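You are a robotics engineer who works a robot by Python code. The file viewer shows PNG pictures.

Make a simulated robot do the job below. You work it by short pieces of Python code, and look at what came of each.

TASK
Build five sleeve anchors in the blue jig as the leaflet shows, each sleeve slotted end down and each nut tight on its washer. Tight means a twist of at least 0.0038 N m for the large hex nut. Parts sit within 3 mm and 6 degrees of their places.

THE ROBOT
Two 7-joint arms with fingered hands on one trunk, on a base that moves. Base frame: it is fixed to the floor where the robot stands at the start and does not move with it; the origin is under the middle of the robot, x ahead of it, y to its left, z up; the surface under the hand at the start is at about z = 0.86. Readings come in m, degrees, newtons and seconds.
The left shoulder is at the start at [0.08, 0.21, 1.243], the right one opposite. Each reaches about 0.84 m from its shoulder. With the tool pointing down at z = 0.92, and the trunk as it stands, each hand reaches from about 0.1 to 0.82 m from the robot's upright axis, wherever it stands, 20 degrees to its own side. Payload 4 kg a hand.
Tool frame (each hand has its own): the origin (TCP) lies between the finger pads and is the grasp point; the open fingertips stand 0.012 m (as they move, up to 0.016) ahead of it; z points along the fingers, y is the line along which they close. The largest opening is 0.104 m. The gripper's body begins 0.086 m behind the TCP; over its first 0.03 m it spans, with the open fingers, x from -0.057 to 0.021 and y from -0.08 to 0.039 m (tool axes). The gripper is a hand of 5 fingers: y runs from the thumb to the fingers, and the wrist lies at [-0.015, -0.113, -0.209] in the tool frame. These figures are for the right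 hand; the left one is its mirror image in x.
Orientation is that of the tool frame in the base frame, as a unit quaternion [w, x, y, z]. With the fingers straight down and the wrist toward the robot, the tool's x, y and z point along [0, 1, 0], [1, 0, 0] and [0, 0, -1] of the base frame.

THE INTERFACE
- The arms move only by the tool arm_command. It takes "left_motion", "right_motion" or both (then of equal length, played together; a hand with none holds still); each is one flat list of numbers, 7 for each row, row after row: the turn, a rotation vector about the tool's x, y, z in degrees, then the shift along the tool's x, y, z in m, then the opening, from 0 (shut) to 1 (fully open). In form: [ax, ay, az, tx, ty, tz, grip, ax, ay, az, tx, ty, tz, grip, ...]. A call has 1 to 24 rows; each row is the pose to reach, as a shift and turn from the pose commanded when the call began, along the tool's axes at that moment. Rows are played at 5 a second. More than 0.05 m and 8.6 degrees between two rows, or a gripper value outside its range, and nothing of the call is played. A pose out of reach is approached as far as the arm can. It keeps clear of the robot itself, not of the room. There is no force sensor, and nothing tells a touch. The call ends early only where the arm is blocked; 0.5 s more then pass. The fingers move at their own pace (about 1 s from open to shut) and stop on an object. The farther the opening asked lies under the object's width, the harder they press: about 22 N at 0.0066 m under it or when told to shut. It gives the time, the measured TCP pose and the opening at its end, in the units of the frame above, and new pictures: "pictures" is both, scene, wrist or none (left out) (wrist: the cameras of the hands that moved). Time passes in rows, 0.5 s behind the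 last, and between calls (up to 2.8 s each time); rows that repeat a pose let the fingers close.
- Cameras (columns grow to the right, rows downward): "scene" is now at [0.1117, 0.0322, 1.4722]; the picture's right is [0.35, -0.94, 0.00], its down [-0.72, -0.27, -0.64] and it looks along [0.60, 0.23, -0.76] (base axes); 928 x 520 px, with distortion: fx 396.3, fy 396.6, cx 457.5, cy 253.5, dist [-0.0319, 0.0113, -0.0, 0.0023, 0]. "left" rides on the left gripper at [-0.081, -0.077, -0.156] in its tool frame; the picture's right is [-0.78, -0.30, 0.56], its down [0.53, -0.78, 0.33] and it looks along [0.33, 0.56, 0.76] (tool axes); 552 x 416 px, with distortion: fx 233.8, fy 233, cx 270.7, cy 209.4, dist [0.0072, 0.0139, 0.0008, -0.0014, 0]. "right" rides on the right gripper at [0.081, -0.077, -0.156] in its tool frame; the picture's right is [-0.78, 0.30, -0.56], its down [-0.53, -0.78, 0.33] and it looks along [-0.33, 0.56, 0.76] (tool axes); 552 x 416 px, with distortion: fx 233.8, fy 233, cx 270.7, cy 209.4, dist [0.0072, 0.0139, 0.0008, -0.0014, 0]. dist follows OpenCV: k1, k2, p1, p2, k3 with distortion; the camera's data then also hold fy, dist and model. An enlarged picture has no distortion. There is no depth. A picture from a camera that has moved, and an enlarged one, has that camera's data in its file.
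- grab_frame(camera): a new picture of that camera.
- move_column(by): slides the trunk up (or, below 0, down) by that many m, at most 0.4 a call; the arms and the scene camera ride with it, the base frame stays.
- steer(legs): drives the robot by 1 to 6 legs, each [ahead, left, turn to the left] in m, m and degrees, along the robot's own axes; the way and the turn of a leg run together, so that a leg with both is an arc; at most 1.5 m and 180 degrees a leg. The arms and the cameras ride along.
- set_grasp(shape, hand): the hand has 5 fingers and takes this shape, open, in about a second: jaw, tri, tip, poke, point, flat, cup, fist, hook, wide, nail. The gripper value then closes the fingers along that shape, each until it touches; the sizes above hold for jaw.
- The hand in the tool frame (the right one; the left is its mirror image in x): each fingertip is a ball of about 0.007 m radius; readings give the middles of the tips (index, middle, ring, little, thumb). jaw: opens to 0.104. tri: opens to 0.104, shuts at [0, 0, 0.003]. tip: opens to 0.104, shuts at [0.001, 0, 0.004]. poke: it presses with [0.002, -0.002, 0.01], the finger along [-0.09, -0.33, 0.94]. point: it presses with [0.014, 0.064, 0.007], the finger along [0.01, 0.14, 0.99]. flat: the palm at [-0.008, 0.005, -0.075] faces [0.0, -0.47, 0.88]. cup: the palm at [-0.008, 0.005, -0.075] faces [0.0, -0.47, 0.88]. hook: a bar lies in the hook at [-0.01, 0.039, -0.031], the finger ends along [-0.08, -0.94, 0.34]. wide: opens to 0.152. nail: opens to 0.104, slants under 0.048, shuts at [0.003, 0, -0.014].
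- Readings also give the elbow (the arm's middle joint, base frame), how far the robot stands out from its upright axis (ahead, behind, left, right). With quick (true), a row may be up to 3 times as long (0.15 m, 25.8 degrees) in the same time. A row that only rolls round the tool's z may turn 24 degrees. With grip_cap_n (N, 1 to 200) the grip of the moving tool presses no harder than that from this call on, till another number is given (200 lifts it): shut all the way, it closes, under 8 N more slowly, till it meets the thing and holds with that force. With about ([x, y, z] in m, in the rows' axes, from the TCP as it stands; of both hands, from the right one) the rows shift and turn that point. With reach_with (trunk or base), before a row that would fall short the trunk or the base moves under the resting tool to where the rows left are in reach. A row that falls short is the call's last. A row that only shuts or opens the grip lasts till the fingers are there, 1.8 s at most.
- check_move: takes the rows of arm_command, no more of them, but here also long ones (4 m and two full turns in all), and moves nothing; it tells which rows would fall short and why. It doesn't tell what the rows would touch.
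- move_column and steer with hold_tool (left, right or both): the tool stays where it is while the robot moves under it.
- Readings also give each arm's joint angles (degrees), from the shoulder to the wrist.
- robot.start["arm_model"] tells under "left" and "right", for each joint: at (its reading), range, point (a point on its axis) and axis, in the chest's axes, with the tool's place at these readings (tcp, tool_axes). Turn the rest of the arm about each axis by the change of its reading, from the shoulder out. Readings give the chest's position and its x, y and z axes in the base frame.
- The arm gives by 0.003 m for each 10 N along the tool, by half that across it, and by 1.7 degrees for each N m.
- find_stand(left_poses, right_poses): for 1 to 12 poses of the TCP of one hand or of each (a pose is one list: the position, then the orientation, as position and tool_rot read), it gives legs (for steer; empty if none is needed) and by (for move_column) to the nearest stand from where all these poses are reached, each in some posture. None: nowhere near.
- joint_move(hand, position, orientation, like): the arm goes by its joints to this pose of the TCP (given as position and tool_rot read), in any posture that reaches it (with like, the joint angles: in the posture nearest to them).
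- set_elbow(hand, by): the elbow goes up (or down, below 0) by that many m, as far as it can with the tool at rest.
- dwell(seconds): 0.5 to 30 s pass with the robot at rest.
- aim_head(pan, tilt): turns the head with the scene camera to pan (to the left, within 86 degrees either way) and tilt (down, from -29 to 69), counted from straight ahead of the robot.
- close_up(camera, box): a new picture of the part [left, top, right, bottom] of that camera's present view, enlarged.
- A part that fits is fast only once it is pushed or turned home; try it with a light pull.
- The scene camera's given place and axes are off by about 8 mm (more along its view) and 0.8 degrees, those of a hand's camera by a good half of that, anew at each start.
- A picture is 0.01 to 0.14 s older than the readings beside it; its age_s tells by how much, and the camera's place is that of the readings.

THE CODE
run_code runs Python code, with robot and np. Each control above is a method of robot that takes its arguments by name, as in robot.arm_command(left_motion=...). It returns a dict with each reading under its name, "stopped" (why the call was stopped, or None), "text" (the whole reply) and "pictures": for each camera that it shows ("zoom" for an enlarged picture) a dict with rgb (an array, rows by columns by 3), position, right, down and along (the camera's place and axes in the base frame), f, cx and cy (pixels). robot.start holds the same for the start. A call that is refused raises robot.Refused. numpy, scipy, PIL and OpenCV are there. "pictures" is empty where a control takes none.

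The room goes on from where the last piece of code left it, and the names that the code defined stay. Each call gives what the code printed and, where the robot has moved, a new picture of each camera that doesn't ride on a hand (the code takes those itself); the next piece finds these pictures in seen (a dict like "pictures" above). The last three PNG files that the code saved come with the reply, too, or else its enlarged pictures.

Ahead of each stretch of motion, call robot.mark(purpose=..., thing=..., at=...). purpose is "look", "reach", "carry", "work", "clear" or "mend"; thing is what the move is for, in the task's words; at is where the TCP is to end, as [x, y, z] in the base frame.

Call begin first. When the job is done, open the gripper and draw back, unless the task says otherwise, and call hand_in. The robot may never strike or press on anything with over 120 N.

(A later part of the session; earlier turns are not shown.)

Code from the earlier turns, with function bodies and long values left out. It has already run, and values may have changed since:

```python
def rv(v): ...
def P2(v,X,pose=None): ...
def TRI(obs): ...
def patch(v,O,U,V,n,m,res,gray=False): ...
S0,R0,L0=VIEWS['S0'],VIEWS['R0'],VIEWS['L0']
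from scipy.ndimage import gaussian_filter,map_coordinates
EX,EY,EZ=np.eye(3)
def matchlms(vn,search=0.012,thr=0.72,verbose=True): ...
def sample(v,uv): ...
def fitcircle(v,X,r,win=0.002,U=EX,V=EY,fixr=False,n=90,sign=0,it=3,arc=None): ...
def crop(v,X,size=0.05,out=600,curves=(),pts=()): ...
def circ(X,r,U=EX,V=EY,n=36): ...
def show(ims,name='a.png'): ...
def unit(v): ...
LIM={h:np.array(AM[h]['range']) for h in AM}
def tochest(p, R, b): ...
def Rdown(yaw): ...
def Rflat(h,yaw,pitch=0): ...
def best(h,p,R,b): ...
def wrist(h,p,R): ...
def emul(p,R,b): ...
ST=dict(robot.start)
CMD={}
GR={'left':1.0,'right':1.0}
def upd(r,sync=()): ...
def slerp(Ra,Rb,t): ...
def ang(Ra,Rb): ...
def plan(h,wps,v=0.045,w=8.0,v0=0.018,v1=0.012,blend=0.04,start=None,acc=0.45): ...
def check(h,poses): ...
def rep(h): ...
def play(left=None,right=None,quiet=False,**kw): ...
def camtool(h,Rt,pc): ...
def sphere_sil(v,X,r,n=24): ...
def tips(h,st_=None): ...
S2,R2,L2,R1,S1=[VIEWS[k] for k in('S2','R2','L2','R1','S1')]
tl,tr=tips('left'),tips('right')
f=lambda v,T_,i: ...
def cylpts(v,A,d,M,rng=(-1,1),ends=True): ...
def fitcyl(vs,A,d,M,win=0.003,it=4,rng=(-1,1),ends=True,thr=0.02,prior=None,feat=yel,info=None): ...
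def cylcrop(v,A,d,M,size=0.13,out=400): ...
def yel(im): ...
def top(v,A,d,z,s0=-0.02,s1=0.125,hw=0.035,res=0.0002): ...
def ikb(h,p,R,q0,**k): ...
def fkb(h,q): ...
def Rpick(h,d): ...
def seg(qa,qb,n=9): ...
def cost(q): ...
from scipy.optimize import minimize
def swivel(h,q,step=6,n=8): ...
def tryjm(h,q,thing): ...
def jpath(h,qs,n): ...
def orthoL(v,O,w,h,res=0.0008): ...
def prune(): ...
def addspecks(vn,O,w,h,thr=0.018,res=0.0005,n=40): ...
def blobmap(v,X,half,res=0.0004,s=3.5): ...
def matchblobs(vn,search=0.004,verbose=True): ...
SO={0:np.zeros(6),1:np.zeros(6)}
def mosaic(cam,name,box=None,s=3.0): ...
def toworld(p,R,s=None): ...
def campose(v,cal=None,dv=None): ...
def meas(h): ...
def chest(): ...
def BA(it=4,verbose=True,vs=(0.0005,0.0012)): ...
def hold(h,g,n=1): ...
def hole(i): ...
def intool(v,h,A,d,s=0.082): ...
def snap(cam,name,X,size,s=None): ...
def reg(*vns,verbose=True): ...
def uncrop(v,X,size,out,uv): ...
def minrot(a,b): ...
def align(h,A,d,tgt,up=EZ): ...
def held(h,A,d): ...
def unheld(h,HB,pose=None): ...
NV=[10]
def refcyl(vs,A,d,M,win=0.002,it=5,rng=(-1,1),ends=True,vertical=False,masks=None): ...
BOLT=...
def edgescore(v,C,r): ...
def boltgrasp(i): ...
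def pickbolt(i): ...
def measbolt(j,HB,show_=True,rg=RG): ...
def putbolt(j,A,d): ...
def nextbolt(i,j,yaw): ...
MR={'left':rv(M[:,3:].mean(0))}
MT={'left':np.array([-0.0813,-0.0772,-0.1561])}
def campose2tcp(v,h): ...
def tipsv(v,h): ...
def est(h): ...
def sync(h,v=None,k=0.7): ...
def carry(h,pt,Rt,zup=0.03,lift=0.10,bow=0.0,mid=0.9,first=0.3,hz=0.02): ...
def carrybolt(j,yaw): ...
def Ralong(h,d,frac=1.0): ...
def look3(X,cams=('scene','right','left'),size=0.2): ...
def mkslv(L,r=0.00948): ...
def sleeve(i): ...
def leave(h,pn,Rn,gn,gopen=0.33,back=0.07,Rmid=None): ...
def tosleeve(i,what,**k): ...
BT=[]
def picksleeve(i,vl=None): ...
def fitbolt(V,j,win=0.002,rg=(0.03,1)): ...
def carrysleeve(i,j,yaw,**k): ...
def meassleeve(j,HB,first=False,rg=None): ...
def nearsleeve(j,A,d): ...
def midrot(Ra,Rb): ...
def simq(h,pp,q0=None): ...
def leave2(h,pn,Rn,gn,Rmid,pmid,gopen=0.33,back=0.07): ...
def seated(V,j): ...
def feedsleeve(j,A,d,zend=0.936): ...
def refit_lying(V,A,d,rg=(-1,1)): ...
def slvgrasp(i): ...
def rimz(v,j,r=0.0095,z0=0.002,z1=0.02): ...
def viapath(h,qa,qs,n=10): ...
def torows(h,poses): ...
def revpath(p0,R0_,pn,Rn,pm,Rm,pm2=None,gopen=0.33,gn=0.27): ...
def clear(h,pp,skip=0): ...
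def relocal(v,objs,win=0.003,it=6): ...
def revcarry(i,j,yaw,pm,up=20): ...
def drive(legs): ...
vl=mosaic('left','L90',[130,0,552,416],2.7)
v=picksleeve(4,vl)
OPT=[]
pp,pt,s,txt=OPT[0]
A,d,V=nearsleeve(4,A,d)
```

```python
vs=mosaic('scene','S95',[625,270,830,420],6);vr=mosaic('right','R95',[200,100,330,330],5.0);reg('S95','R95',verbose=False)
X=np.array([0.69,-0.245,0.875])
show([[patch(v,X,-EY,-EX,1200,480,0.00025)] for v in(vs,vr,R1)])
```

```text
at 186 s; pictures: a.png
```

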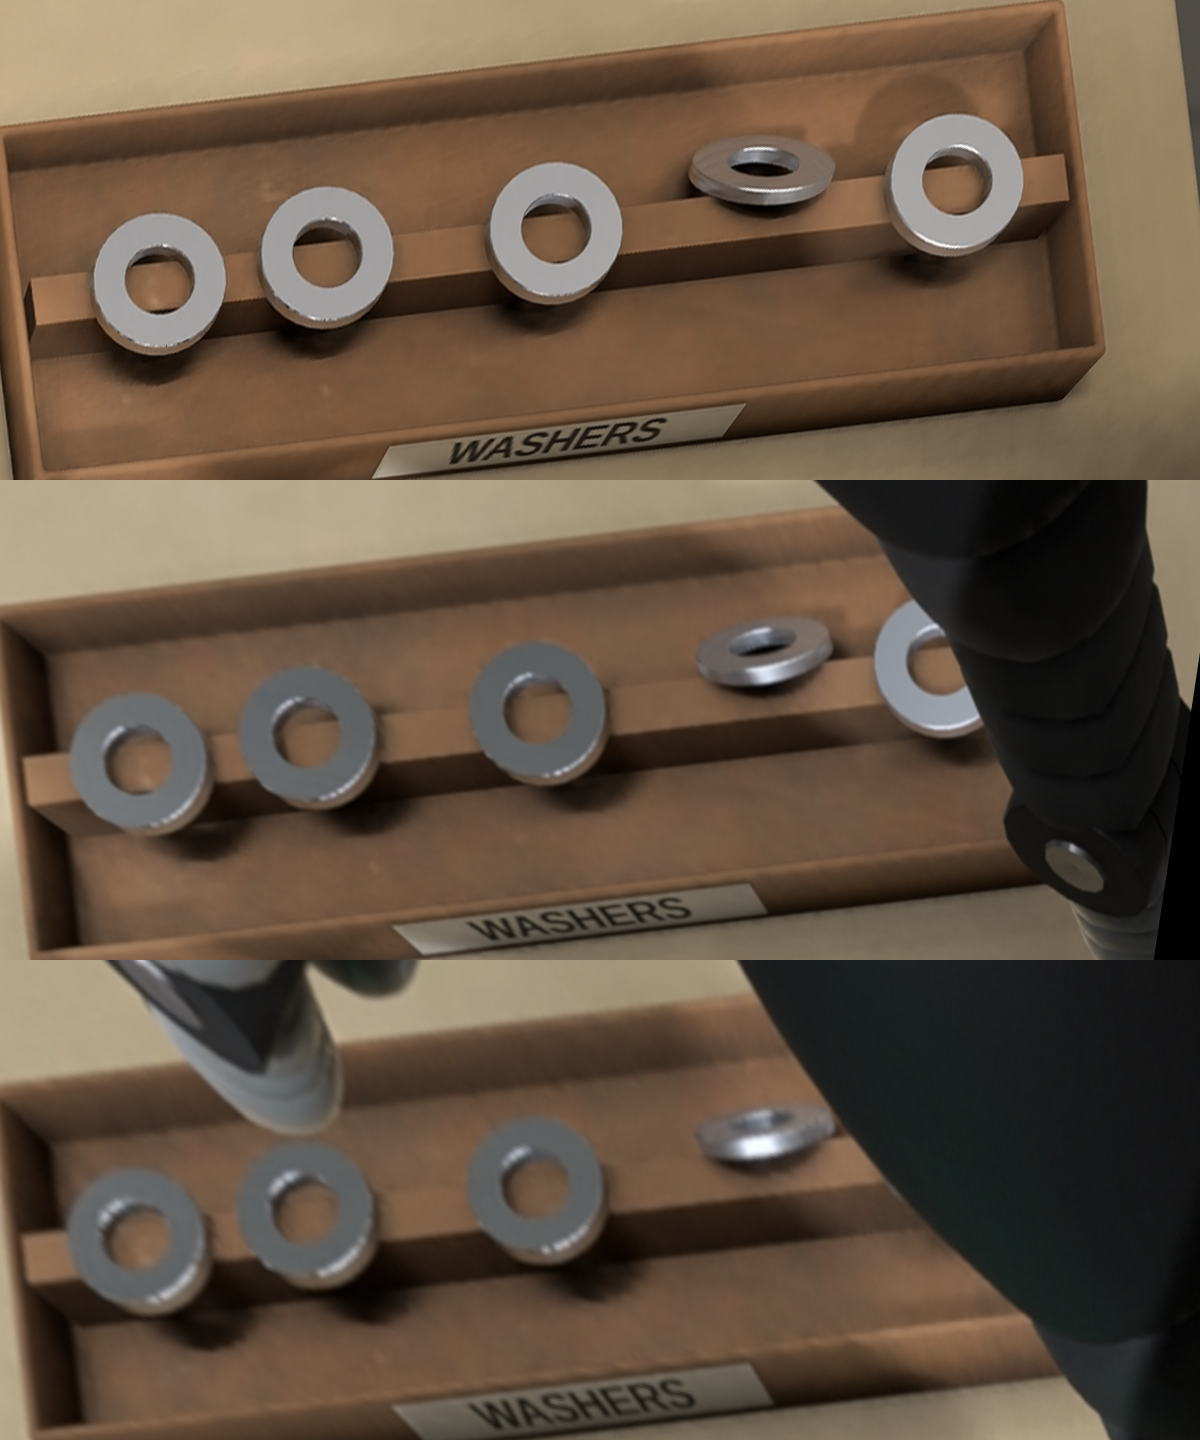

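```python
WS=dict(ro=0.01665,ri=0.0085,t=0.0032)
def washpts(v,A,d,M=None,rng=None,ends=None):
    """A: centre of the top face, d: its normal"""
    M=M or WS;R,t=campose(v);w=t-A;w=unit(w-d*(w@d));n=np.cross(d,w);X=[];N=[];K=[]
    for k,(r,h,a0,a1,m) in enumerate(((M['ro'],0,100,260,28),(M['ro'],-M['t'],-80,80,28),(M['ri'],0,-70,70,16),(M['ri'],-M['t'],125,235,12))):
        for a in np.radians(np.linspace(a0,a1,m)):
            e=w*np.cos(a)+n*np.sin(a);P_=A+d*h+r*e;nn=unit(np.cross(np.cross(d,e),P_-t));X.append(P_);N.append(nn*np.sign(nn@e));K.append(k)
    return np.array(X),np.array(N),np.array(K)
def refgen(vs,A,d,pts,win=0.002,it=6,sig=0.0007,fixd=False,mask=None,prior=0.05):
    A=np.array(A,float);d=unit(d);rs=np.arange(-win-0.0006,win+0.00061,0.00005)
    for k in range(it):
        U=unit(np.cross(d,[0.1,0.9,0.2]));V=np.cross(d,U);J=[];GG=[];VI=[];KK=[]
        for iv,v in enumerate(vs):
            X,N,K=pts(v,A,d);tg=np.cross(N,unit(A-campose(v)[1]))
            im=sum(sample(v,P2(v,X[:,None]+tg[:,None]*o+N[:,None]*rs[None,:,None])) for o in(-0.0003,0,0.0003))/3
            y=gaussian_filter(np.sqrt(im+10),(0,2.5,0));G=np.linalg.norm(np.gradient(y,axis=1),axis=2)/0.05;G=G/(G+3)
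            ok=im.sum(-1).min(1)>0
            if mask is not None: ok&=mask(v,X)
            J.append(np.c_[N,np.einsum('ij,ij->i',N,np.cross(V,X-A)),np.einsum('ij,ij->i',N,np.cross(-U,X-A))][ok]);GG.append(G[ok]**2);VI.append(np.full(ok.sum(),iv));KK.append(K[ok])
        J=np.vstack(J);G=np.vstack(GG);VI=np.concatenate(VI);KK=np.concatenate(KK);x=np.zeros(5);Pm=np.diag([prior]*3+[10 if fixd else 0.002]*2)
        for _ in range(12):
            wk=G*np.exp(-(rs[None,:]-(J@x)[:,None])**2/2/sig**2);W_=wk.sum(1)+1e-9;e=(wk*rs).sum(1)/W_;w=np.sqrt(W_/np.percentile(W_,70))
            x=np.linalg.lstsq(np.vstack([J*w[:,None],Pm]),np.r_[e*w,np.zeros(5)],rcond=None)[0]
        A=A+x[:3];d=unit(d+x[3]*U+x[4]*V);sig=max(0.0002,sig*0.7)
    rr=e-J@x;good=w>0.6
    return A,d,dict(n=[int((good&(VI==i)).sum()) for i in range(len(vs))],res=float(round(np.median(abs(rr[good]))*1000,3)),sc=round(float(np.mean(W_)),2))
def pxo(a,b): return X-EY*(a-599.5)*0.00025-EX*(b-239.5)*0.00025
WA=[]
for (a,b),(a2,b2) in zip([(159,279),(327,252),(556,229),(956,179)],[(139,279),(307,253),(538,228),(940,182)]):
    C=TRI([(vs,P2(vs,pxo(a,b))),(vr,P2(vr,pxo(a2,b2)))])[0]
    print(C,[round(fitcircle(vs,C,r,win=0.0008,arc=arc)[1]*1000,2) for r,arc in((0.0166,(-100,100)),(0.0085,(60,300)))],end=' ')
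    A,d,inf=refgen([vs,vr,R1,S2],C,EZ,washpts);WA.append((A,d));print(A,d,inf)
C=TRI([(vs,P2(vs,pxo(763,163))),(vr,P2(vr,pxo(763,160)))])[0]
bb=max([refgen([vs,vr,R1,S2,S0],C,rv([0,t,0])@EZ,washpts,win=0.003) for t in(30,35,40,45)],key=lambda x:x[2]['sc']);print(bb,np.degrees(np.arccos(bb[1][2])));WA.insert(3,bb[:2])
show([[crop(v,WA[i][0],0.05,300,[washpts(v,*WA[i])[0]]) for v in(vs,vr,R1,S2)] for i in(2,3)])
```

```text
[ 0.677  -0.1336  0.8789] [np.float64(16.4), np.float64(8.7)] [ 0.6765 -0.1334  0.8794] [ 0.0127 -0.0092  0.9999] {'n': [75, 35, 27, 72], 'res': 0.028, 'sc': 3.18}
[ 0.6833 -0.1752  0.8791] [np.float64(16.39), np.float64(8.65)] [ 0.6832 -0.1751  0.8794] [ 0.009  -0.0109  0.9999] {'n': [74, 28, 20, 75], 'res': 0.039, 'sc': 2.96}
[ 0.6894 -0.2322  0.879 ] [np.float64(16.4), np.float64(8.67)] [ 0.6892 -0.2318  0.8794] [ 0.0114 -0.0105  0.9999] {'n': [71, 25, 24, 74], 'res': 0.035, 'sc': 3.03}
[ 0.7011 -0.3313  0.8792] [np.float64(16.39), np.float64(8.69)] [ 0.7014 -0.3316  0.8791] [ 0.0113 -0.0096  0.9999] {'n': [75, 46, 2, 71], 'res': 0.046, 'sc': 2.64}
(array([ 0.7092, -0.2858,  0.8755]), array([0.5207, 0.0587, 0.8517]), {'n': [59, 45, 35, 52, 46], 'res': 0.026, 'sc': 3.33}) 31.603839793062598
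at 186 s; pictures: a.png
```

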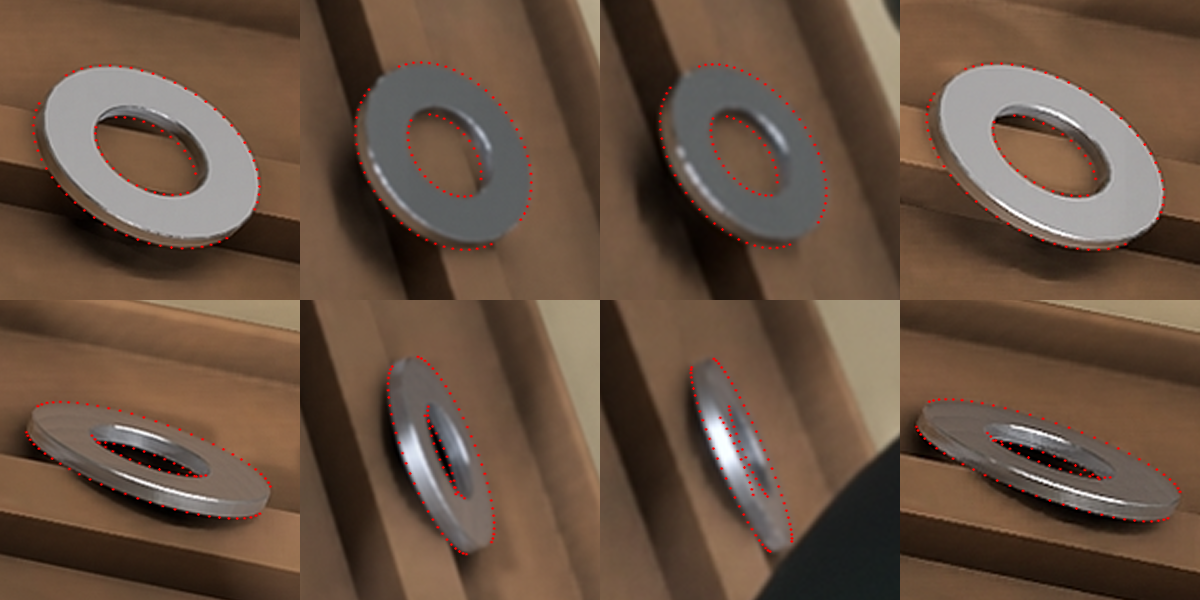

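```python
WS.update(ro=0.0165,ri=0.0085,t=0.0029)
for i in range(5):
    A,d,inf=refgen([vs,vr,R1,S2],*WA[i],washpts) if i==3 else refgen([vs,vr,R1,S2],WA[i][0],EZ,washpts,fixd=True);WA[i]=(A,d);print(A,d,inf)
sync('left');sync('right');p0,R0_=CMD['left']
RparkL=Rdown(-55)@rv([-20,0,0]);pparkL=np.array([0.53,0.44,1.04])
a=p0-unit([*R0_[:2,2],0])*0.07+[0,0,0.015];b=a+[0.01,0.02,0.09]
for pm,fr in(([0.58,0.15,1.09],0.55),([0.62,0.10,1.10],0.55),([0.54,0.2,1.08],0.5)):
    ppL=plan('left',[(a,R0_,0.29),(b,slerp(R0_,RparkL,0.12)),(pm,slerp(R0_,RparkL,fr)),(pparkL,RparkL)],v=0.048,w=8.3,v0=0.018,v1=0.02,acc=0.6,start=(p0,R0_,0.29))
    txt=check('left',ppL);print(len(ppL),clear('left',ppL,3),txt.split('\n')[0])
    if txt.startswith('every'): break
def wgrasp(i): return WA[i][0]+[0,0,-0.0015+0.0033],Rdown(6.8)
pg,Rp=wgrasp(0);ppR=plan('right',[(pg+[-0.02,-0.04,0.09],slerp(CMD['right'][1],Rp,0.85),0.5),(pg+[0,0,0.03],Rp,0.43)],v=0.045,v0=0.02,v1=0.015)
print(len(ppR),check('right',ppR+[(pg,Rp,0.43),(pg+[0,0,0.11],Rp,0.43),(BT[0]+[0,0,0.03],Rdown(30),0.43),(BT[0]-[0,0,0.01],Rdown(30),0.43),(BT[4]+[0,0,0.03],Rdown(20),0.43),(wgrasp(4)[0],Rp,0.43)]))
```

```text
[ 0.6765 -0.1335  0.8794] [-0. -0.  1.] {'n': [78, 37, 32, 77], 'res': 0.022, 'sc': 3.42}
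[ 0.6831 -0.1751  0.8792] [-0. -0.  1.] {'n': [77, 25, 21, 79], 'res': 0.023, 'sc': 3.22}
[ 0.6891 -0.2319  0.8793] [-0. -0.  1.] {'n': [76, 26, 22, 76], 'res': 0.019, 'sc': 3.29}
[ 0.7091 -0.2858  0.8752] [0.5151 0.0635 0.8548] {'n': [61, 46, 35, 54], 'res': 0.017, 'sc': 3.45}
[ 0.7011 -0.3315  0.8793] [-0. -0.  1.] {'n': [76, 46, 1, 78], 'res': 0.021, 'sc': 2.89}
19 {'bolts': 0.041, 'leaf': 0.233, 'table': 0.098} every row is in reach
10 every row is in reach
right fingertips at the last pose, as now bent (base frame): [[0.758, -0.319, 0.879], [0.761, -0.335, 0.878], [0.763, -0.352, 0.882], [0.763, -0.367, 0.901], [0.643, -0.338, 0.88]]
at 186 s; pictures: scene
```

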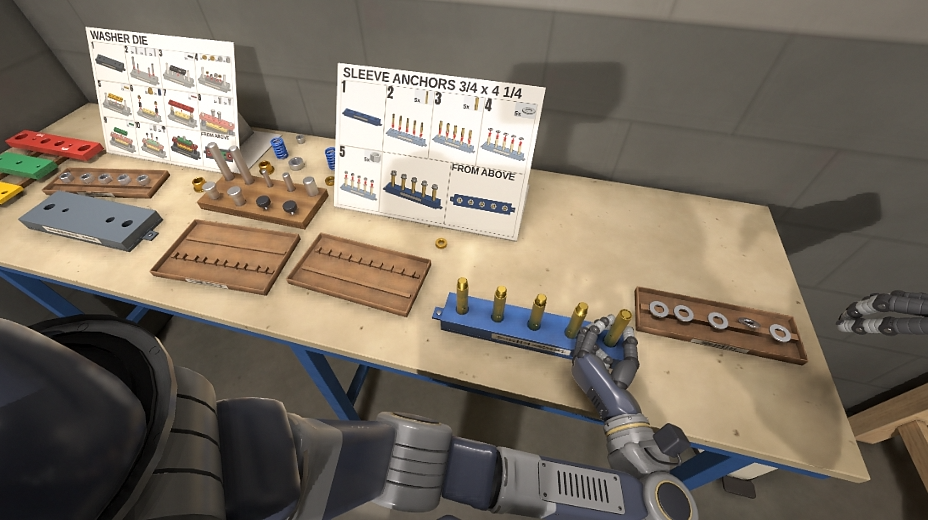

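```python
robot.mark(purpose='clear',thing='sleeve',at=list(pparkL));play(left=hold('left',0.29),quiet=True)
robot.mark(purpose='reach',thing='washer',at=list(pg));upd(robot.set_grasp(shape='tri',hand='right'))
play(left=ppL,right=hold('right',1.0,len(ppL)-len(ppR))+ppR);print(ST['right_fingertips'])
vr=mosaic('right','R100',[0,0,400,416],2.7);vl=mosaic('left','L100',[200,0,480,260],4.0);vs=mosaic('scene','S100',[420,200,830,420],4.5);reg('R100','L100','S100')
print([rimz(vs,j) for j in range(5)],[rimz(vl,j) for j in range(5)])
tr=tipsv(vr,'right')[0]
show([crop(vr,pg,0.16,550,[washpts(vr,*WA[0])[0],washpts(vr,*WA[1])[0]]+[sphere_sil(vr,X,0.007) for X in tr[[0,1,4]]]),crop(vl,hole(2)+[0,0,0.05],0.3,550,[circ(B,0.0066) for B in BT])])
```

```text
!! time_s: 193.4
left_position: [0.5682, 0.1974, 1.0782]
left_tool_rot: [0.455, 0.705, 0.543, 0.006]
left_grip_width: 0.0296
left_shape: tri
left_fingertips: [[-0.0084, 0.0223, 0.0038], [0.0082, 0.0217, 0.0036], [0.0241, -0.0065, -0.0556], [0.0371, -0.0082, -0.0623], [-0.0009, -0.0224, 0.0032]]
left_joint angles: [-91.8, -66.4, 72.0, 118.7, 164.5, 4.9, -74.4]
left_elbow: [0.1457, 0.5279, 1.1309]
left hand out of reach, approached as far as the arm can: row 13 (row 13: joint 2, 5 at its end (1 is at the shoulder); short by 0.031 m and 7.0 degrees)
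right_position: [0.6146, -0.2598, 1.0059]
right_tool_rot: [0.018, 0.438, 0.896, 0.074]
right_grip_width: 0.0778
right_shape: tri
right_fingertips: [[0.0068, 0.0463, 0.004], [-0.0089, 0.0466, 0.0046], [-0.0251, -0.0066, -0.0552], [-0.0362, -0.0079, -0.0617], [0.0007, -0.0468, 0.0038]]
right_joint angles: [43.3, 41.8, -21.5, 86.7, 54.3, -94.6, -40.8]
right_elbow: [0.2871, -0.3052, 1.0087]
left joints allow a turn about the tool's z of: [70.0, 0.0]
right joints allow a turn about the tool's z of: [110.0, -140.0]
trunk travel left (down, up): [-0.618, 0.222]
robot x, y, heading: [0.0735, 0.0428, -0.0]
stands out: [0.603, 0.27, 0.563, 0.458]
chest position: [0.079, 0.0412, 1.2431]
chest axes: [[1.0, -0.0002, -0.0021], [0.0002, 1.0, -0.0001], [0.0021, 0.0001, 1.0]]
head pan, tilt: [20.5, 49.7]
Traceback (most recent call last):
  File "code93", line 4, in <module>
    play(left=ppL,right=hold('right',1.0,len(ppL)-len(ppR))+ppR);print(ST['right_fingertips'])
    ~~~~^^^^^^^^^^^^^^^^^^^^^^^^^^^^^^^^^^^^^^^^^^^^^^^^^^^^^^^^
  File "code16", line 51, in play
    print('!!',r['text']);raise RuntimeError('stopped or short')
                          ^^^^^^^^^^^^^^^^^^^^^^^^^^^^^^^^^^^^^^
RuntimeError: stopped or short
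at 193 s; pictures: scene
```

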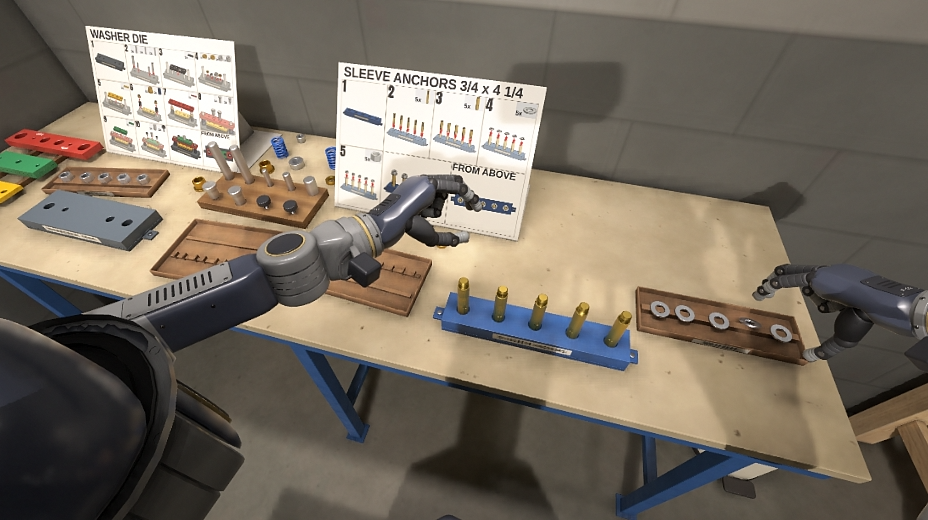

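```python
for h in('left','right'): CMD[h]=est(h)
GR['left']=0.29;GR['right']=0.76
q0=np.array(ST['left_joint angles'])
qe,e,m=ikb('left',pparkL,RparkL,[45,45,-30,85,60,-95,-50],it=8);print(qe.round(),e)
for q in sorted(swivel('left',qe,step=10,n=4),key=lambda q:q[2]):
    s=seg(q0,q);print(q.round(),round(s[0],3),round(s[1],3),'minz',s[2][:,2].min().round(3),'maxx',s[2][:,0].max().round(3),(s[3][:,3]-chest()[0])[[2,4,6,8]].round(2).tolist())
```

```text
[  64.   48.  -22.   75.   81. -109.  -66.] 6.748734588538417e-14
[ 87.  71. -74.  75. 121. -80. -71.] 0.06 0.165 minz 0.98 maxx 0.611 [[-0.05, 0.33, -0.24], [0.07, 0.21, -0.3], [0.19, 0.33, -0.25], [0.07, 0.49, -0.1]]
[ 84.  63. -62.  75. 110. -87. -68.] 0.062 0.125 minz 0.978 maxx 0.61 [[-0.05, 0.33, -0.24], [0.05, 0.21, -0.3], [0.18, 0.3, -0.27], [0.09, 0.47, -0.14]]
[ 79.  57. -50.  75. 100. -95. -66.] 0.062 0.114 minz 0.978 maxx 0.606 [[-0.05, 0.34, -0.23], [0.03, 0.21, -0.3], [0.17, 0.28, -0.28], [0.11, 0.45, -0.17]]
[  72.   52.  -36.   75.   90. -102.  -65.] 0.06 0.11 minz 0.98 maxx 0.6 [[-0.05, 0.35, -0.23], [0.02, 0.21, -0.29], [0.16, 0.26, -0.28], [0.14, 0.43, -0.2]]
[  64.   48.  -22.   75.   81. -109.  -66.] 0.055 0.104 minz 0.985 maxx 0.594 [[-0.05, 0.35, -0.23], [0.01, 0.22, -0.29], [0.15, 0.24, -0.29], [0.16, 0.4, -0.21]]
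at 193 s; pictures: none, as the robot has not moved
```

```python
C=[]
for pz in(1.0,1.03):
  for yw in(-35,-55):
    for tl in(-20,-35):
        p=np.array([0.53,0.42,pz]);R=Rdown(yw)@rv([tl,0,0]);q,e,m=ikb('left',p,R,[72,52,-36,75,90,-100,-65],it=8);s=seg(q0,q,13)
        vp=[(a,b,0) for a,b in viapath('left',q0,[q],16)];c=clear('left',vp);print(pz,yw,tl,q.round(),round(s[0],3),round(s[1],3),c);C.append((q,s[0],c))
```

```text
1.0 -35 -20 [ 80.  36. -41.  94.  76. -89. -52.] 0.014 0.104 {'bolts': 0.007, 'leaf': 0.204, 'table': 0.063}
1.0 -35 -35 [ 81.  28. -35.  90.  86. -87. -64.] 0.024 0.108 {'bolts': -0.006, 'leaf': 0.206, 'table': 0.049}
1.0 -55 -20 [ 74.  46. -41.  78.  88. -98. -68.] 0.027 0.115 {'bolts': -0.004, 'leaf': 0.199, 'table': 0.041}
1.0 -55 -35 [ 74.  41. -36.  72.  97. -99. -76.] 0.039 0.122 {'bolts': -0.011, 'leaf': 0.197, 'table': 0.021}
1.03 -35 -20 [ 79.  40. -40.  95.  79. -90. -48.] 0.034 0.099 {'bolts': 0.006, 'leaf': 0.22, 'table': 0.069}
1.03 -35 -35 [ 81.  31. -34.  93.  87. -87. -59.] 0.044 0.101 {'bolts': 0.003, 'leaf': 0.222, 'table': 0.058}
1.03 -55 -20 [ 73.  49. -40.  79.  91. -99. -64.] 0.048 0.109 {'bolts': -0.002, 'leaf': 0.215, 'table': 0.046}
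1.03 -55 -35 [ 74.  44. -35.  74.  99. -99. -71.] 0.059 0.113 {'bolts': -0.012, 'leaf': 0.215, 'table': 0.03}
at 193 s; pictures: none, as the robot has not moved
```

```python
def cost2(q):
    vp=[(a,b,0) for a,b in viapath('left',q0,[q],8)];P_=np.array([x[0] for x in vp]);p,R=vp[-1][:2];c=clear('left',vp)
    sink=min(CMD['left'][0][2],p[2])-P_[:,2].min();Rc=R@MR['left'];pc=p+R@MT['left'];k=0
    for X in(BT[0],BT[4]):
        u=Rc.T@(X-pc);u=u[:2]/max(u[2],0.01)*233+[271,209];k+=max(0,330-u[0])*0.01+max(0,u[0]-500)*0.01+max(0,40-u[1])*0.01+max(0,u[1]-330)*0.01
    k+=max(0,sink-0.025)*100+max(0,0.035-c['bolts'])*100+max(0,0.06-c['table'])*100+max(0,0.42-p[1])*30+np.linalg.norm(p-[0.53,0.44,1.04])*4+ang(R,Rdown(-35)@rv([-20,0,0]))/60
    return k+np.maximum(0,np.maximum(LIM['left'][:,0]+15-q,q-LIM['left'][:,1]+15)).sum()*0.2+max(0,28-q[1])*0.2+max(0,q[5]+40)*0.1
o=minimize(cost2,C[4][0],method='Powell',options=dict(maxfev=1500));q=o.x;p,R,_=fkb('left',q)
vp=[(a,b,0) for a,b in viapath('left',q0,[q],16)];print(round(o.fun,2),q.round(),p,R[:,1:].T.round(2),seg(q0,q)[:2],clear('left',vp))
if clear('left',vp)['bolts']>0.03: ok=tryjm('left',q,'nuts')
```

```text
3.07 [ 80.  37. -39.  94.  79. -90. -44.] [0.5224 0.42   1.0167] [[ 0.82 -0.44  0.37]
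 [ 0.26 -0.28 -0.92]] (np.float64(0.024998025697910542), np.float64(0.09867507396428159)) {'bolts': 0.006, 'leaf': 0.219, 'table': 0.065}
at 193 s; pictures: none, as the robot has not moved
```

```python
robot.mark(purpose='mend',thing='left arm clear of the jig',at=list(CMD['left'][0]+[0,0,0.1]))
upd(robot.move_column(by=0.10))
for h in('left','right'): CMD[h]=est(h)
q0=np.array(ST['left_joint angles']);print(q0,ST['chest position'])
qe,e,m=ikb('left',[0.53,0.44,1.06],Rdown(-42)@rv([-18,0,0]),q,it=8);print(qe.round(),seg(q0,qe)[:2],clear('left',[(a,b,0) for a,b in viapath('left',q0,[qe],16)]))
ok=tryjm('left',qe,'nuts')
```

```text
[-91.9 -66.2  71.8 118.7 163.3   5.1 -73.3] [0.0786, 0.0404, 1.3432]
[ 78.  39. -41.  82.  79. -91. -65.] (np.float64(0.0), np.float64(0.11723101808915566)) {'bolts': 0.055, 'leaf': 0.225, 'table': 0.14}
None
left t 201.1 p [0.5287 0.4405 1.0604] off mm [-1.4  0.5  0.4] deg [0.13 0.27 0.02] grip 0.0296 q [77.0, 37.4, -38.8, 83.3, 77.1, -92.5, -64.6]
at 201 s; pictures: scene
```

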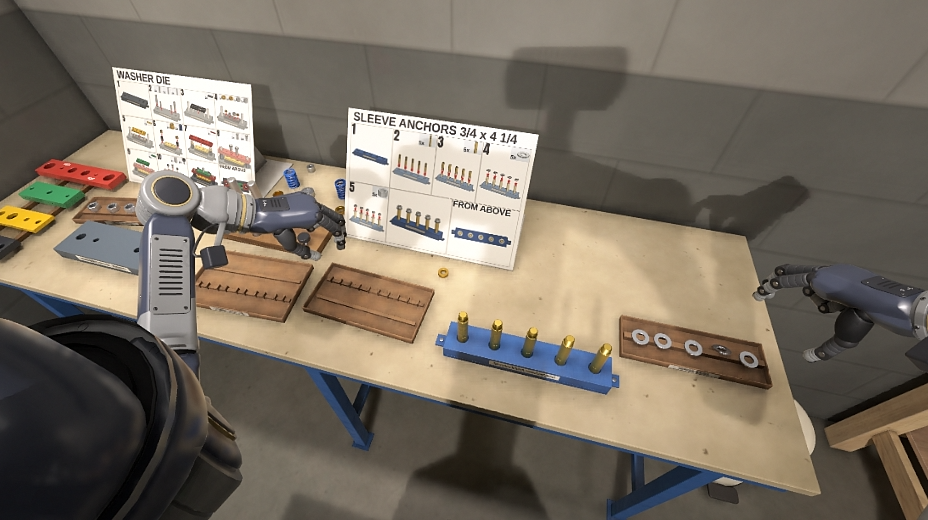

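```python
pg,Rp=wgrasp(0);ppR=plan('right',[(pg+[-0.01,-0.02,0.08],slerp(CMD['right'][1],Rp,0.85),0.5),(pg+[0,0,0.028],Rp,0.43)],v=0.045,v0=0.02,v1=0.015)
robot.mark(purpose='reach',thing='washer',at=list(pg))
play(right=ppR);print(ST['right_fingertips'])
vr=mosaic('right','R100',[0,0,400,416],2.7);vl=mosaic('left','L100',[240,0,520,260],4.0);vs=mosaic('scene','S100',[420,200,830,420],4.5);reg('R100','L100','S100')
print([float(rimz(vs,j)) for j in range(5)],[float(rimz(vl,j)) for j in range(5)])
tr=tipsv(vr,'right')[0]
show([crop(vr,pg,0.16,550,[washpts(vr,*WA[0])[0],washpts(vr,*WA[1])[0]]+[sphere_sil(vr,X,0.007) for X in tr[[0,1,4]]]),crop(vl,hole(2)+[0,0,0.05],0.25,550,[circ(B,0.0066) for B in BT])])
```

```text
right t 203.1 p [ 0.6775 -0.1336  0.911 ] off mm [ 1.1 -0.2  1.8] deg [-0.07 -0.25  0.29] grip 0.0438 q [18.6, 28.2, -30.4, 71.3, 11.5, -58.7, 3.7]
[[0.0076, 0.0297, 0.0039], [-0.0087, 0.0288, 0.0031], [-0.0251, -0.0066, -0.0552], [-0.0376, -0.0078, -0.0625], [-0.0003, -0.0307, 0.0033]]
scene [ 6.  -0.2 -4.4] [ 0.55 -0.46 -0.68] sd [0.3 0.3 0.4]
left [ 0.2 -5.6 10.4] [0.25 0.3  0.01] sd [0.2 0.2 0.3]
right [ 3.4  1.4 -5.1] [ 0.21 -0.65 -0.18] sd [0.3 0.3 0.3]
{'table': (0.8603, 0.0002), 'hole': (0.8944, 0.0003)} {0: ([-0.3, -0.1], -0.01), 2: ([-0.1, -0.4], 0.04)}
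R100 14 med mm 0.08 dv [-0.52  0.1   0.24] [0.006 0.047 0.04 ]
L100 25 med mm 0.05 dv [0.05 0.32 0.68] [-0.069 -0.019 -0.016]
S100 33 med mm 0.06 dv [0.1  0.17 0.05] [ 0.014  0.005 -0.031]
[13.9, 13.2, 13.4, 14.6, 13.7] [14.1, 14.1, 14.0, 14.0, 13.6]
at 203 s; pictures: scene, a.png
```

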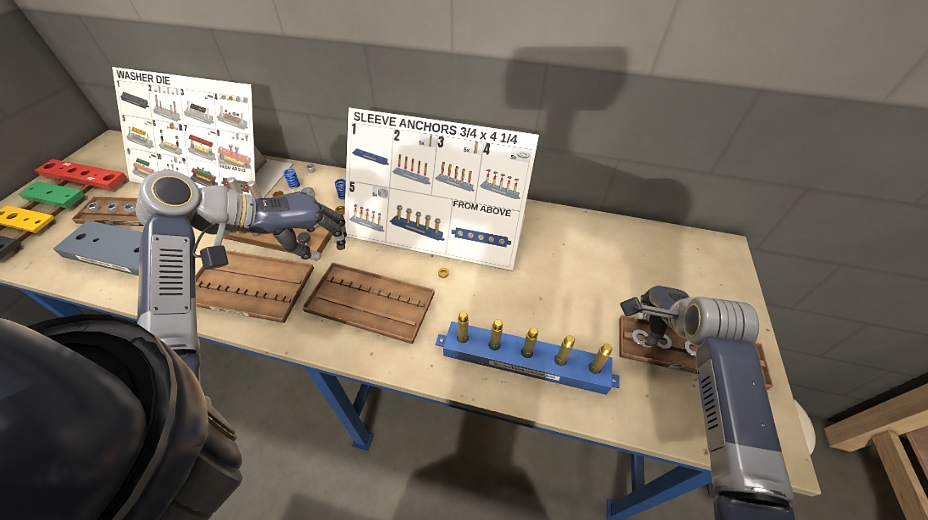

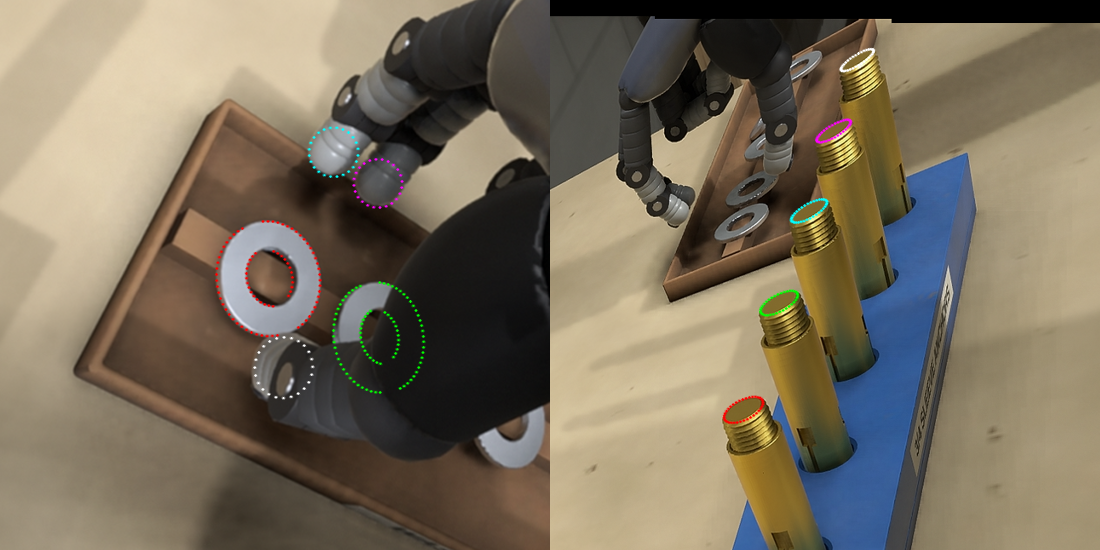

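```python
def wgrasp(i): return WA[i][0]+[-0.0006,0,-0.00145+0.0035],Rdown(6.8)
def pickwasher(i,vr=None):
    pg,Rp=wgrasp(i);sync('right',vr)
    robot.mark(purpose='reach',thing='washer',at=list(pg))
    play(right=plan('right',[(pg,Rp)],v=0.012,v0=0.01,v1=0.005)+[(pg,Rp,0.0)],grip_cap_n=8);print(ST['right_fingertips'][:2],ST['right_fingertips'][4])
    NV[0]+=1;v=mosaic('right',f'R{NV[0]}',[210,195,348,299],4.0);return v
v=pickwasher(0,vr)
vl=snap('left','L101',pg,0.1);
A,d,inf=refgen([v,vl],*WA[0],washpts);print(A-WA[0][0],d,inf,intool(v,'right',A,d,0))
show([crop(x,pg,0.09,500,[washpts(x,A,d)[0]]) for x in(v,vl)])
```

```text
right t 206.5 p [ 0.6745 -0.1352  0.884 ] off mm [-1.4 -1.8  2.6] deg [-0.15 -0.17 -0.28] grip 0.0283 q [18.2, 26.8, -30.3, 67.6, 10.7, -54.0, 3.9]
[[0.0093, 0.0206, 0.0039], [-0.0086, 0.0215, 0.0038]] [-0.0006, -0.0209, 0.0032]
[ 0.0009 -0.0016 -0.001 ] [ 0.0056 -0.003   1.    ] {'n': [59, 68], 'res': 0.031, 'sc': 3.68} (array([-0.001 ,  0.0021,  0.0035]), array([-0.0061,  0.0079, -1.    ]))
at 207 s; pictures: scene, a.png
```

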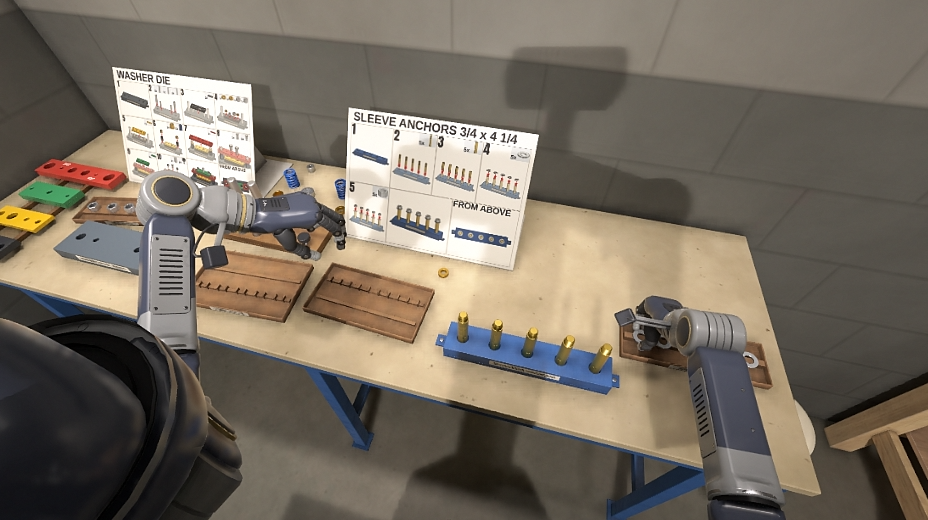

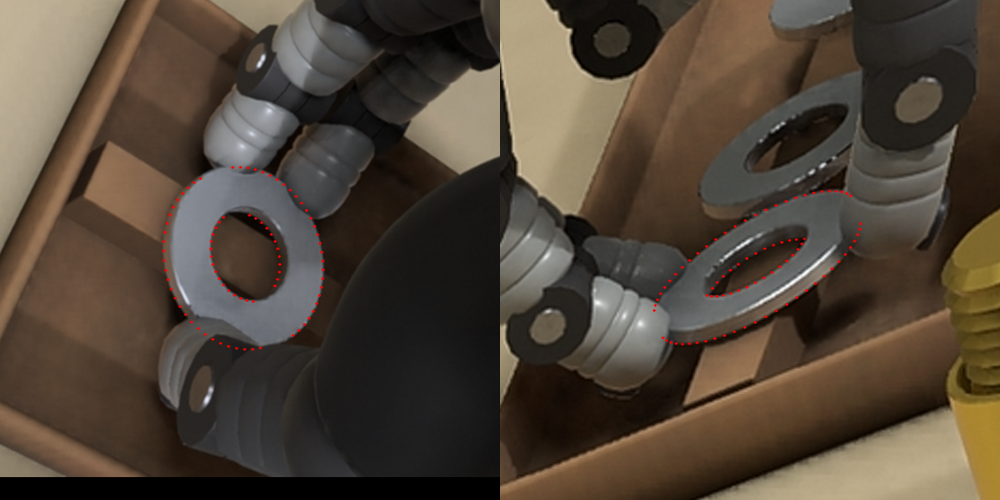

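```python
def lookw(j,h='right',zoff=0.0):
    o='left' if h=='right' else 'right';NV[0]+=1;n=NV[0];X=BT[j]+[0,0,zoff]
    va=mosaic(h,f'{h[0].upper()}{n}',[140,100,416,308] if h=='right' else [140,100,416,308],4.0)
    vb=snap(o,f'{o[0].upper()}{n}',X,0.16,4.0);vc=snap('scene',f'S{n}',X,0.2,5.0)
    for v in(va,vb,vc): matchlms(v['name'],0.004,0.78,False);matchblobs(v['name'],0.003,False)
    BA(it=3,verbose=False);return [va,vb,vc]
def toppts(v,A,d):
    R,t=campose(v);w=t-A;w=unit(w-d*(w@d));n=np.cross(d,w);X=[];N=[]
    for a in np.radians(np.linspace(0,360,36,endpoint=False)):
        e=w*np.cos(a)+n*np.sin(a);P_=A+0.0066*e;nn=unit(np.cross(np.cross(d,e),P_-t));X.append(P_);N.append(nn*np.sign(nn@e))
    return np.array(X),np.array(N),np.zeros(36,int)
def measwasher(j,HB,use=(0,1),show_=True):
    V=lookw(j);sync('right',V[0]);A,d=unheld('right',HB,CMD['right'])
    A,d,inf=refgen([V[i] for i in use],A,d,washpts,win=0.0035,sig=0.0012,it=8);t=intool(V[0],'right',A,d,0)
    print('tilt',np.degrees(d[:2]).round(1),inf,'in tool',(t[0]*1000).round(1),'err',((A-BT[j])*1000).round(1))
    if show_: show([crop(v,BT[j],0.09,400,[washpts(v,A,d)[0],circ(BT[j],0.0066)]) for v in V])
    return A,d,V
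def carrywasher(j,HB,yaw=25,R=None):
    p0,R0_=CMD['right'];Rt=Rdown(yaw) if R is None else R;pt=BT[j]+[0,0,0.011]-Rt@HB[0];b=p0+(pt-p0)*0.15;b[2]=1.0;c=pt+(p0-pt)*0.25;c[2]=1.025
    pp=plan('right',[(p0+[0,0,0.03],R0_),(b,slerp(R0_,Rt,0.3)),(c,slerp(R0_,Rt,0.9)),(pt+[0,0,0.018],Rt),(pt,Rt)],v=0.045,v0=0.012,v1=0.01,blend=0.04,acc=0.6)
    txt=check('right',pp);assert txt.startswith('every'),txt
    robot.mark(purpose='carry',thing='washer',at=list(pt));play(right=pp)
HB=(np.array([0,0.001,0.0035]),np.array([0,0,-1.]))
carrywasher(0,HB,30);A,d,V=measwasher(0,HB)
```

```text
right t 209.4 p [0.5394 0.1907 0.9915] off mm [0.5 0.9 1.1] deg [-0.1   0.06 -0.12] grip 0.0271 q [-17.4, 37.0, -42.6, 80.2, 6.0, -75.7, 31.3]
tilt [0.3 1.1] {'n': [59, 71], 'res': 0.037, 'sc': 3.88} in tool [-0.7  1.5  1.6] err [ 1.2 -0.4 13.3]
at 209 s; pictures: scene, a.png
```

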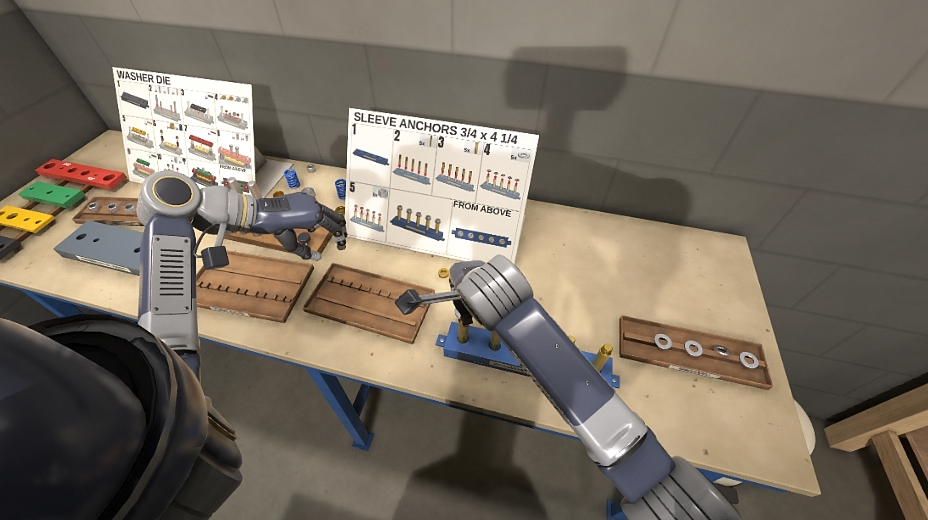

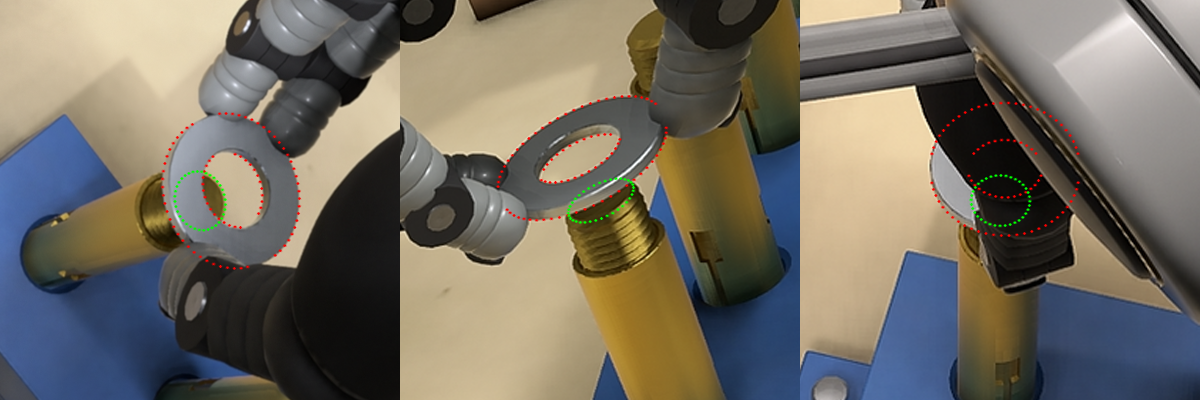

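```python
def putwasher(j,A,d):
    HB=held('right',A,d);p1,R=align('right',A,d,BT[j]+[0,0,0.0055]);p2,_=align('right',A,d,BT[j]+[0,0,-0.0100])
    robot.mark(purpose='carry',thing='washer',at=list(p2))
    play(right=plan('right',[(p1,R)],v=0.005,w=2,v0=0.005,v1=0.004)+plan('right',[(p2,R)],v=0.005,v0=0.003,v1=0.004,start=(p1,R)))
    keep=CMD['right'];A,d,V=measwasher(j,HB);CMD['right']=keep;return A,d,V
A,d,V=putwasher(0,A,d)
```

```text
right t 211.0 p [0.5382 0.1897 0.968 ] off mm [ 0.  -0.4  0.5] deg [-0.19  0.11  0.04] grip 0.0274 q [-16.8, 34.0, -43.0, 78.8, 4.4, -70.9, 31.7]
tilt [ 5.  -1.1] {'n': [57, 50], 'res': 0.029, 'sc': 2.68} in tool [-1.9  2.5  2.1] err [  1.6  -0.6 -10.1]
at 211 s; pictures: scene, a.png
```

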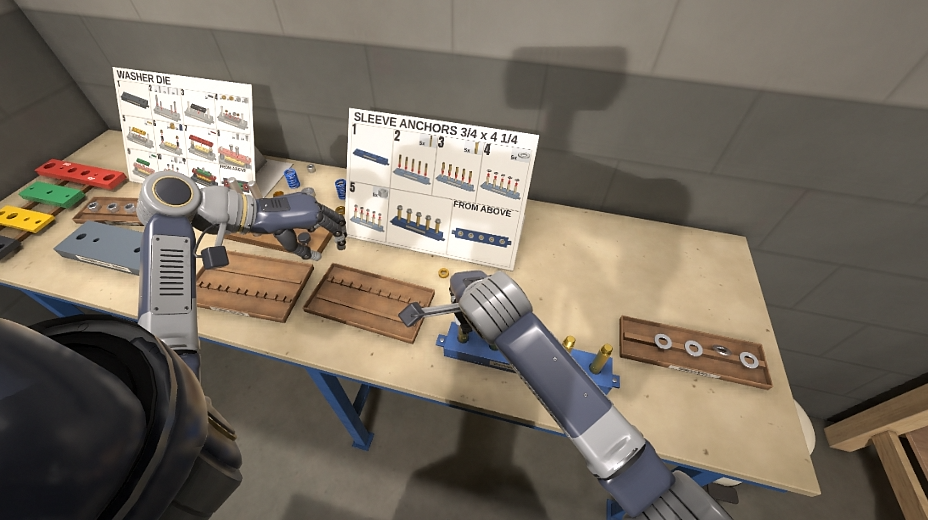

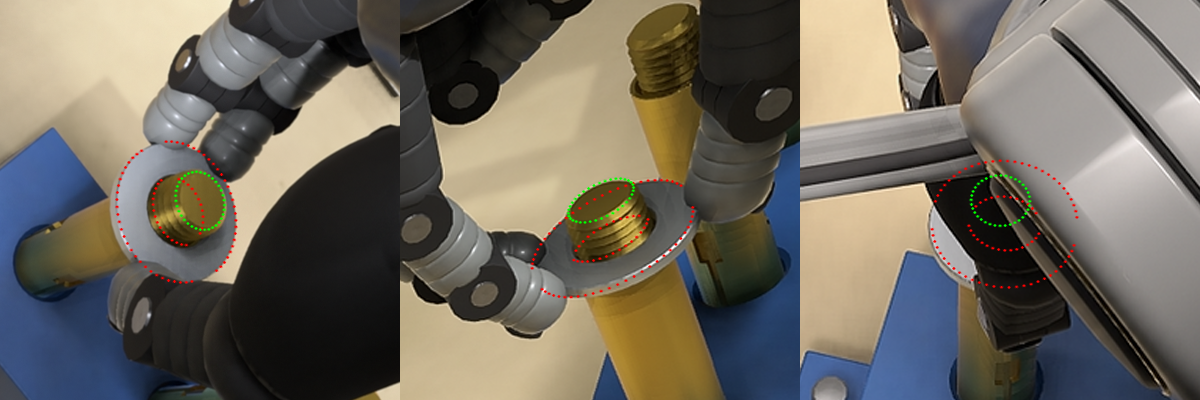

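```python
def towasher(i,pose=None,g=0.43):
    pg,Rp=wgrasp(i) if pose is None else pose;sync('right');p0,R0_=CMD['right'];ph=pg-Rp[:,2]*0.026
    b=p0+(ph-p0)*0.15;b[2]=1.025;c=ph+(p0-ph)*0.12;c[2]=0.985
    pp=plan('right',[(p0+[0,0,0.035],R0_,0.43),(b,slerp(R0_,Rp,0.2)),(c,slerp(R0_,Rp,0.9),g),(ph-Rp[:,2]*0.02,Rp),(ph,Rp)],v=0.045,v0=0.016,v1=0.014,blend=0.04,acc=0.6,start=(p0,R0_,0.43))
    txt=check('right',pp+[(pg,Rp,g)]);assert txt.startswith('every'),txt
    robot.mark(purpose='clear',thing='washer',at=list(p0));play(right=hold('right',0.43),quiet=True)
    robot.mark(purpose='reach',thing='washer',at=list(pg));play(right=pp)
    NV[0]+=1;vr=mosaic('right',f'R{NV[0]}',[170,170,354,309],3.0)
    A,d,inf=refgen([vr],*WA[i],washpts,win=0.003,sig=0.001,fixd=True,prior=1.0);vr['dv']=np.r_[WA[i][0]-A,0,0,0];print('view shift',(vr['dv'][:3]*1000).round(1),inf)
    return vr
def washer(i,j,yaw):
    vr=towasher(i);assert np.linalg.norm(vr['dv'])<0.0025
    v=pickwasher(i,vr);show([vr['rgb'][:416],v['rgb'][:416]],'b.png');assert 0.025<ST['right_grip_width']<0.036
    HB=(np.array([-0.0005,0.001,0.002]),np.array([0,0,-1.]))
    carrywasher(j,HB,yaw);return measwasher(j,HB)
A,d,V=washer(1,1,25)
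```

```text
right t 215.3 p [ 0.6811 -0.1773  0.9056] off mm [-1.5 -2.2 -1.7] deg [ 0.31  0.18 -0.04] grip 0.044 q [22.8, 29.1, -28.2, 68.7, 16.1, -57.9, -3.9]
view shift [0.  1.1 0. ] {'n': [76], 'res': 0.017, 'sc': 4.76}
right t 217.8 p [ 0.6833 -0.1745  0.8815] off mm [0.7 0.6 0.2] deg [ 0.03 -0.49 -0.12] grip 0.0272 q [22.1, 28.1, -28.3, 65.3, 15.5, -52.9, -4.2]
[[0.0093, 0.0203, 0.005], [-0.0094, 0.0208, 0.0044]] [-0.0006, -0.0216, 0.0035]
right t 220.7 p [0.5482 0.1262 0.9894] off mm [ 2.6 -1.8  0.5] deg [ 0.11 -0.47 -0.22] grip 0.0001 q [-8.0, 30.0, -42.9, 89.0, 3.1, -77.5, 28.6]
tilt [10.5  7.9] {'n': [40, 45], 'res': 0.047, 'sc': 1.66} in tool [-2.8  0.8  3.7] err [ 2.9 -3.5  9.7]
at 230 s; pictures: scene, b.png, a.png
```

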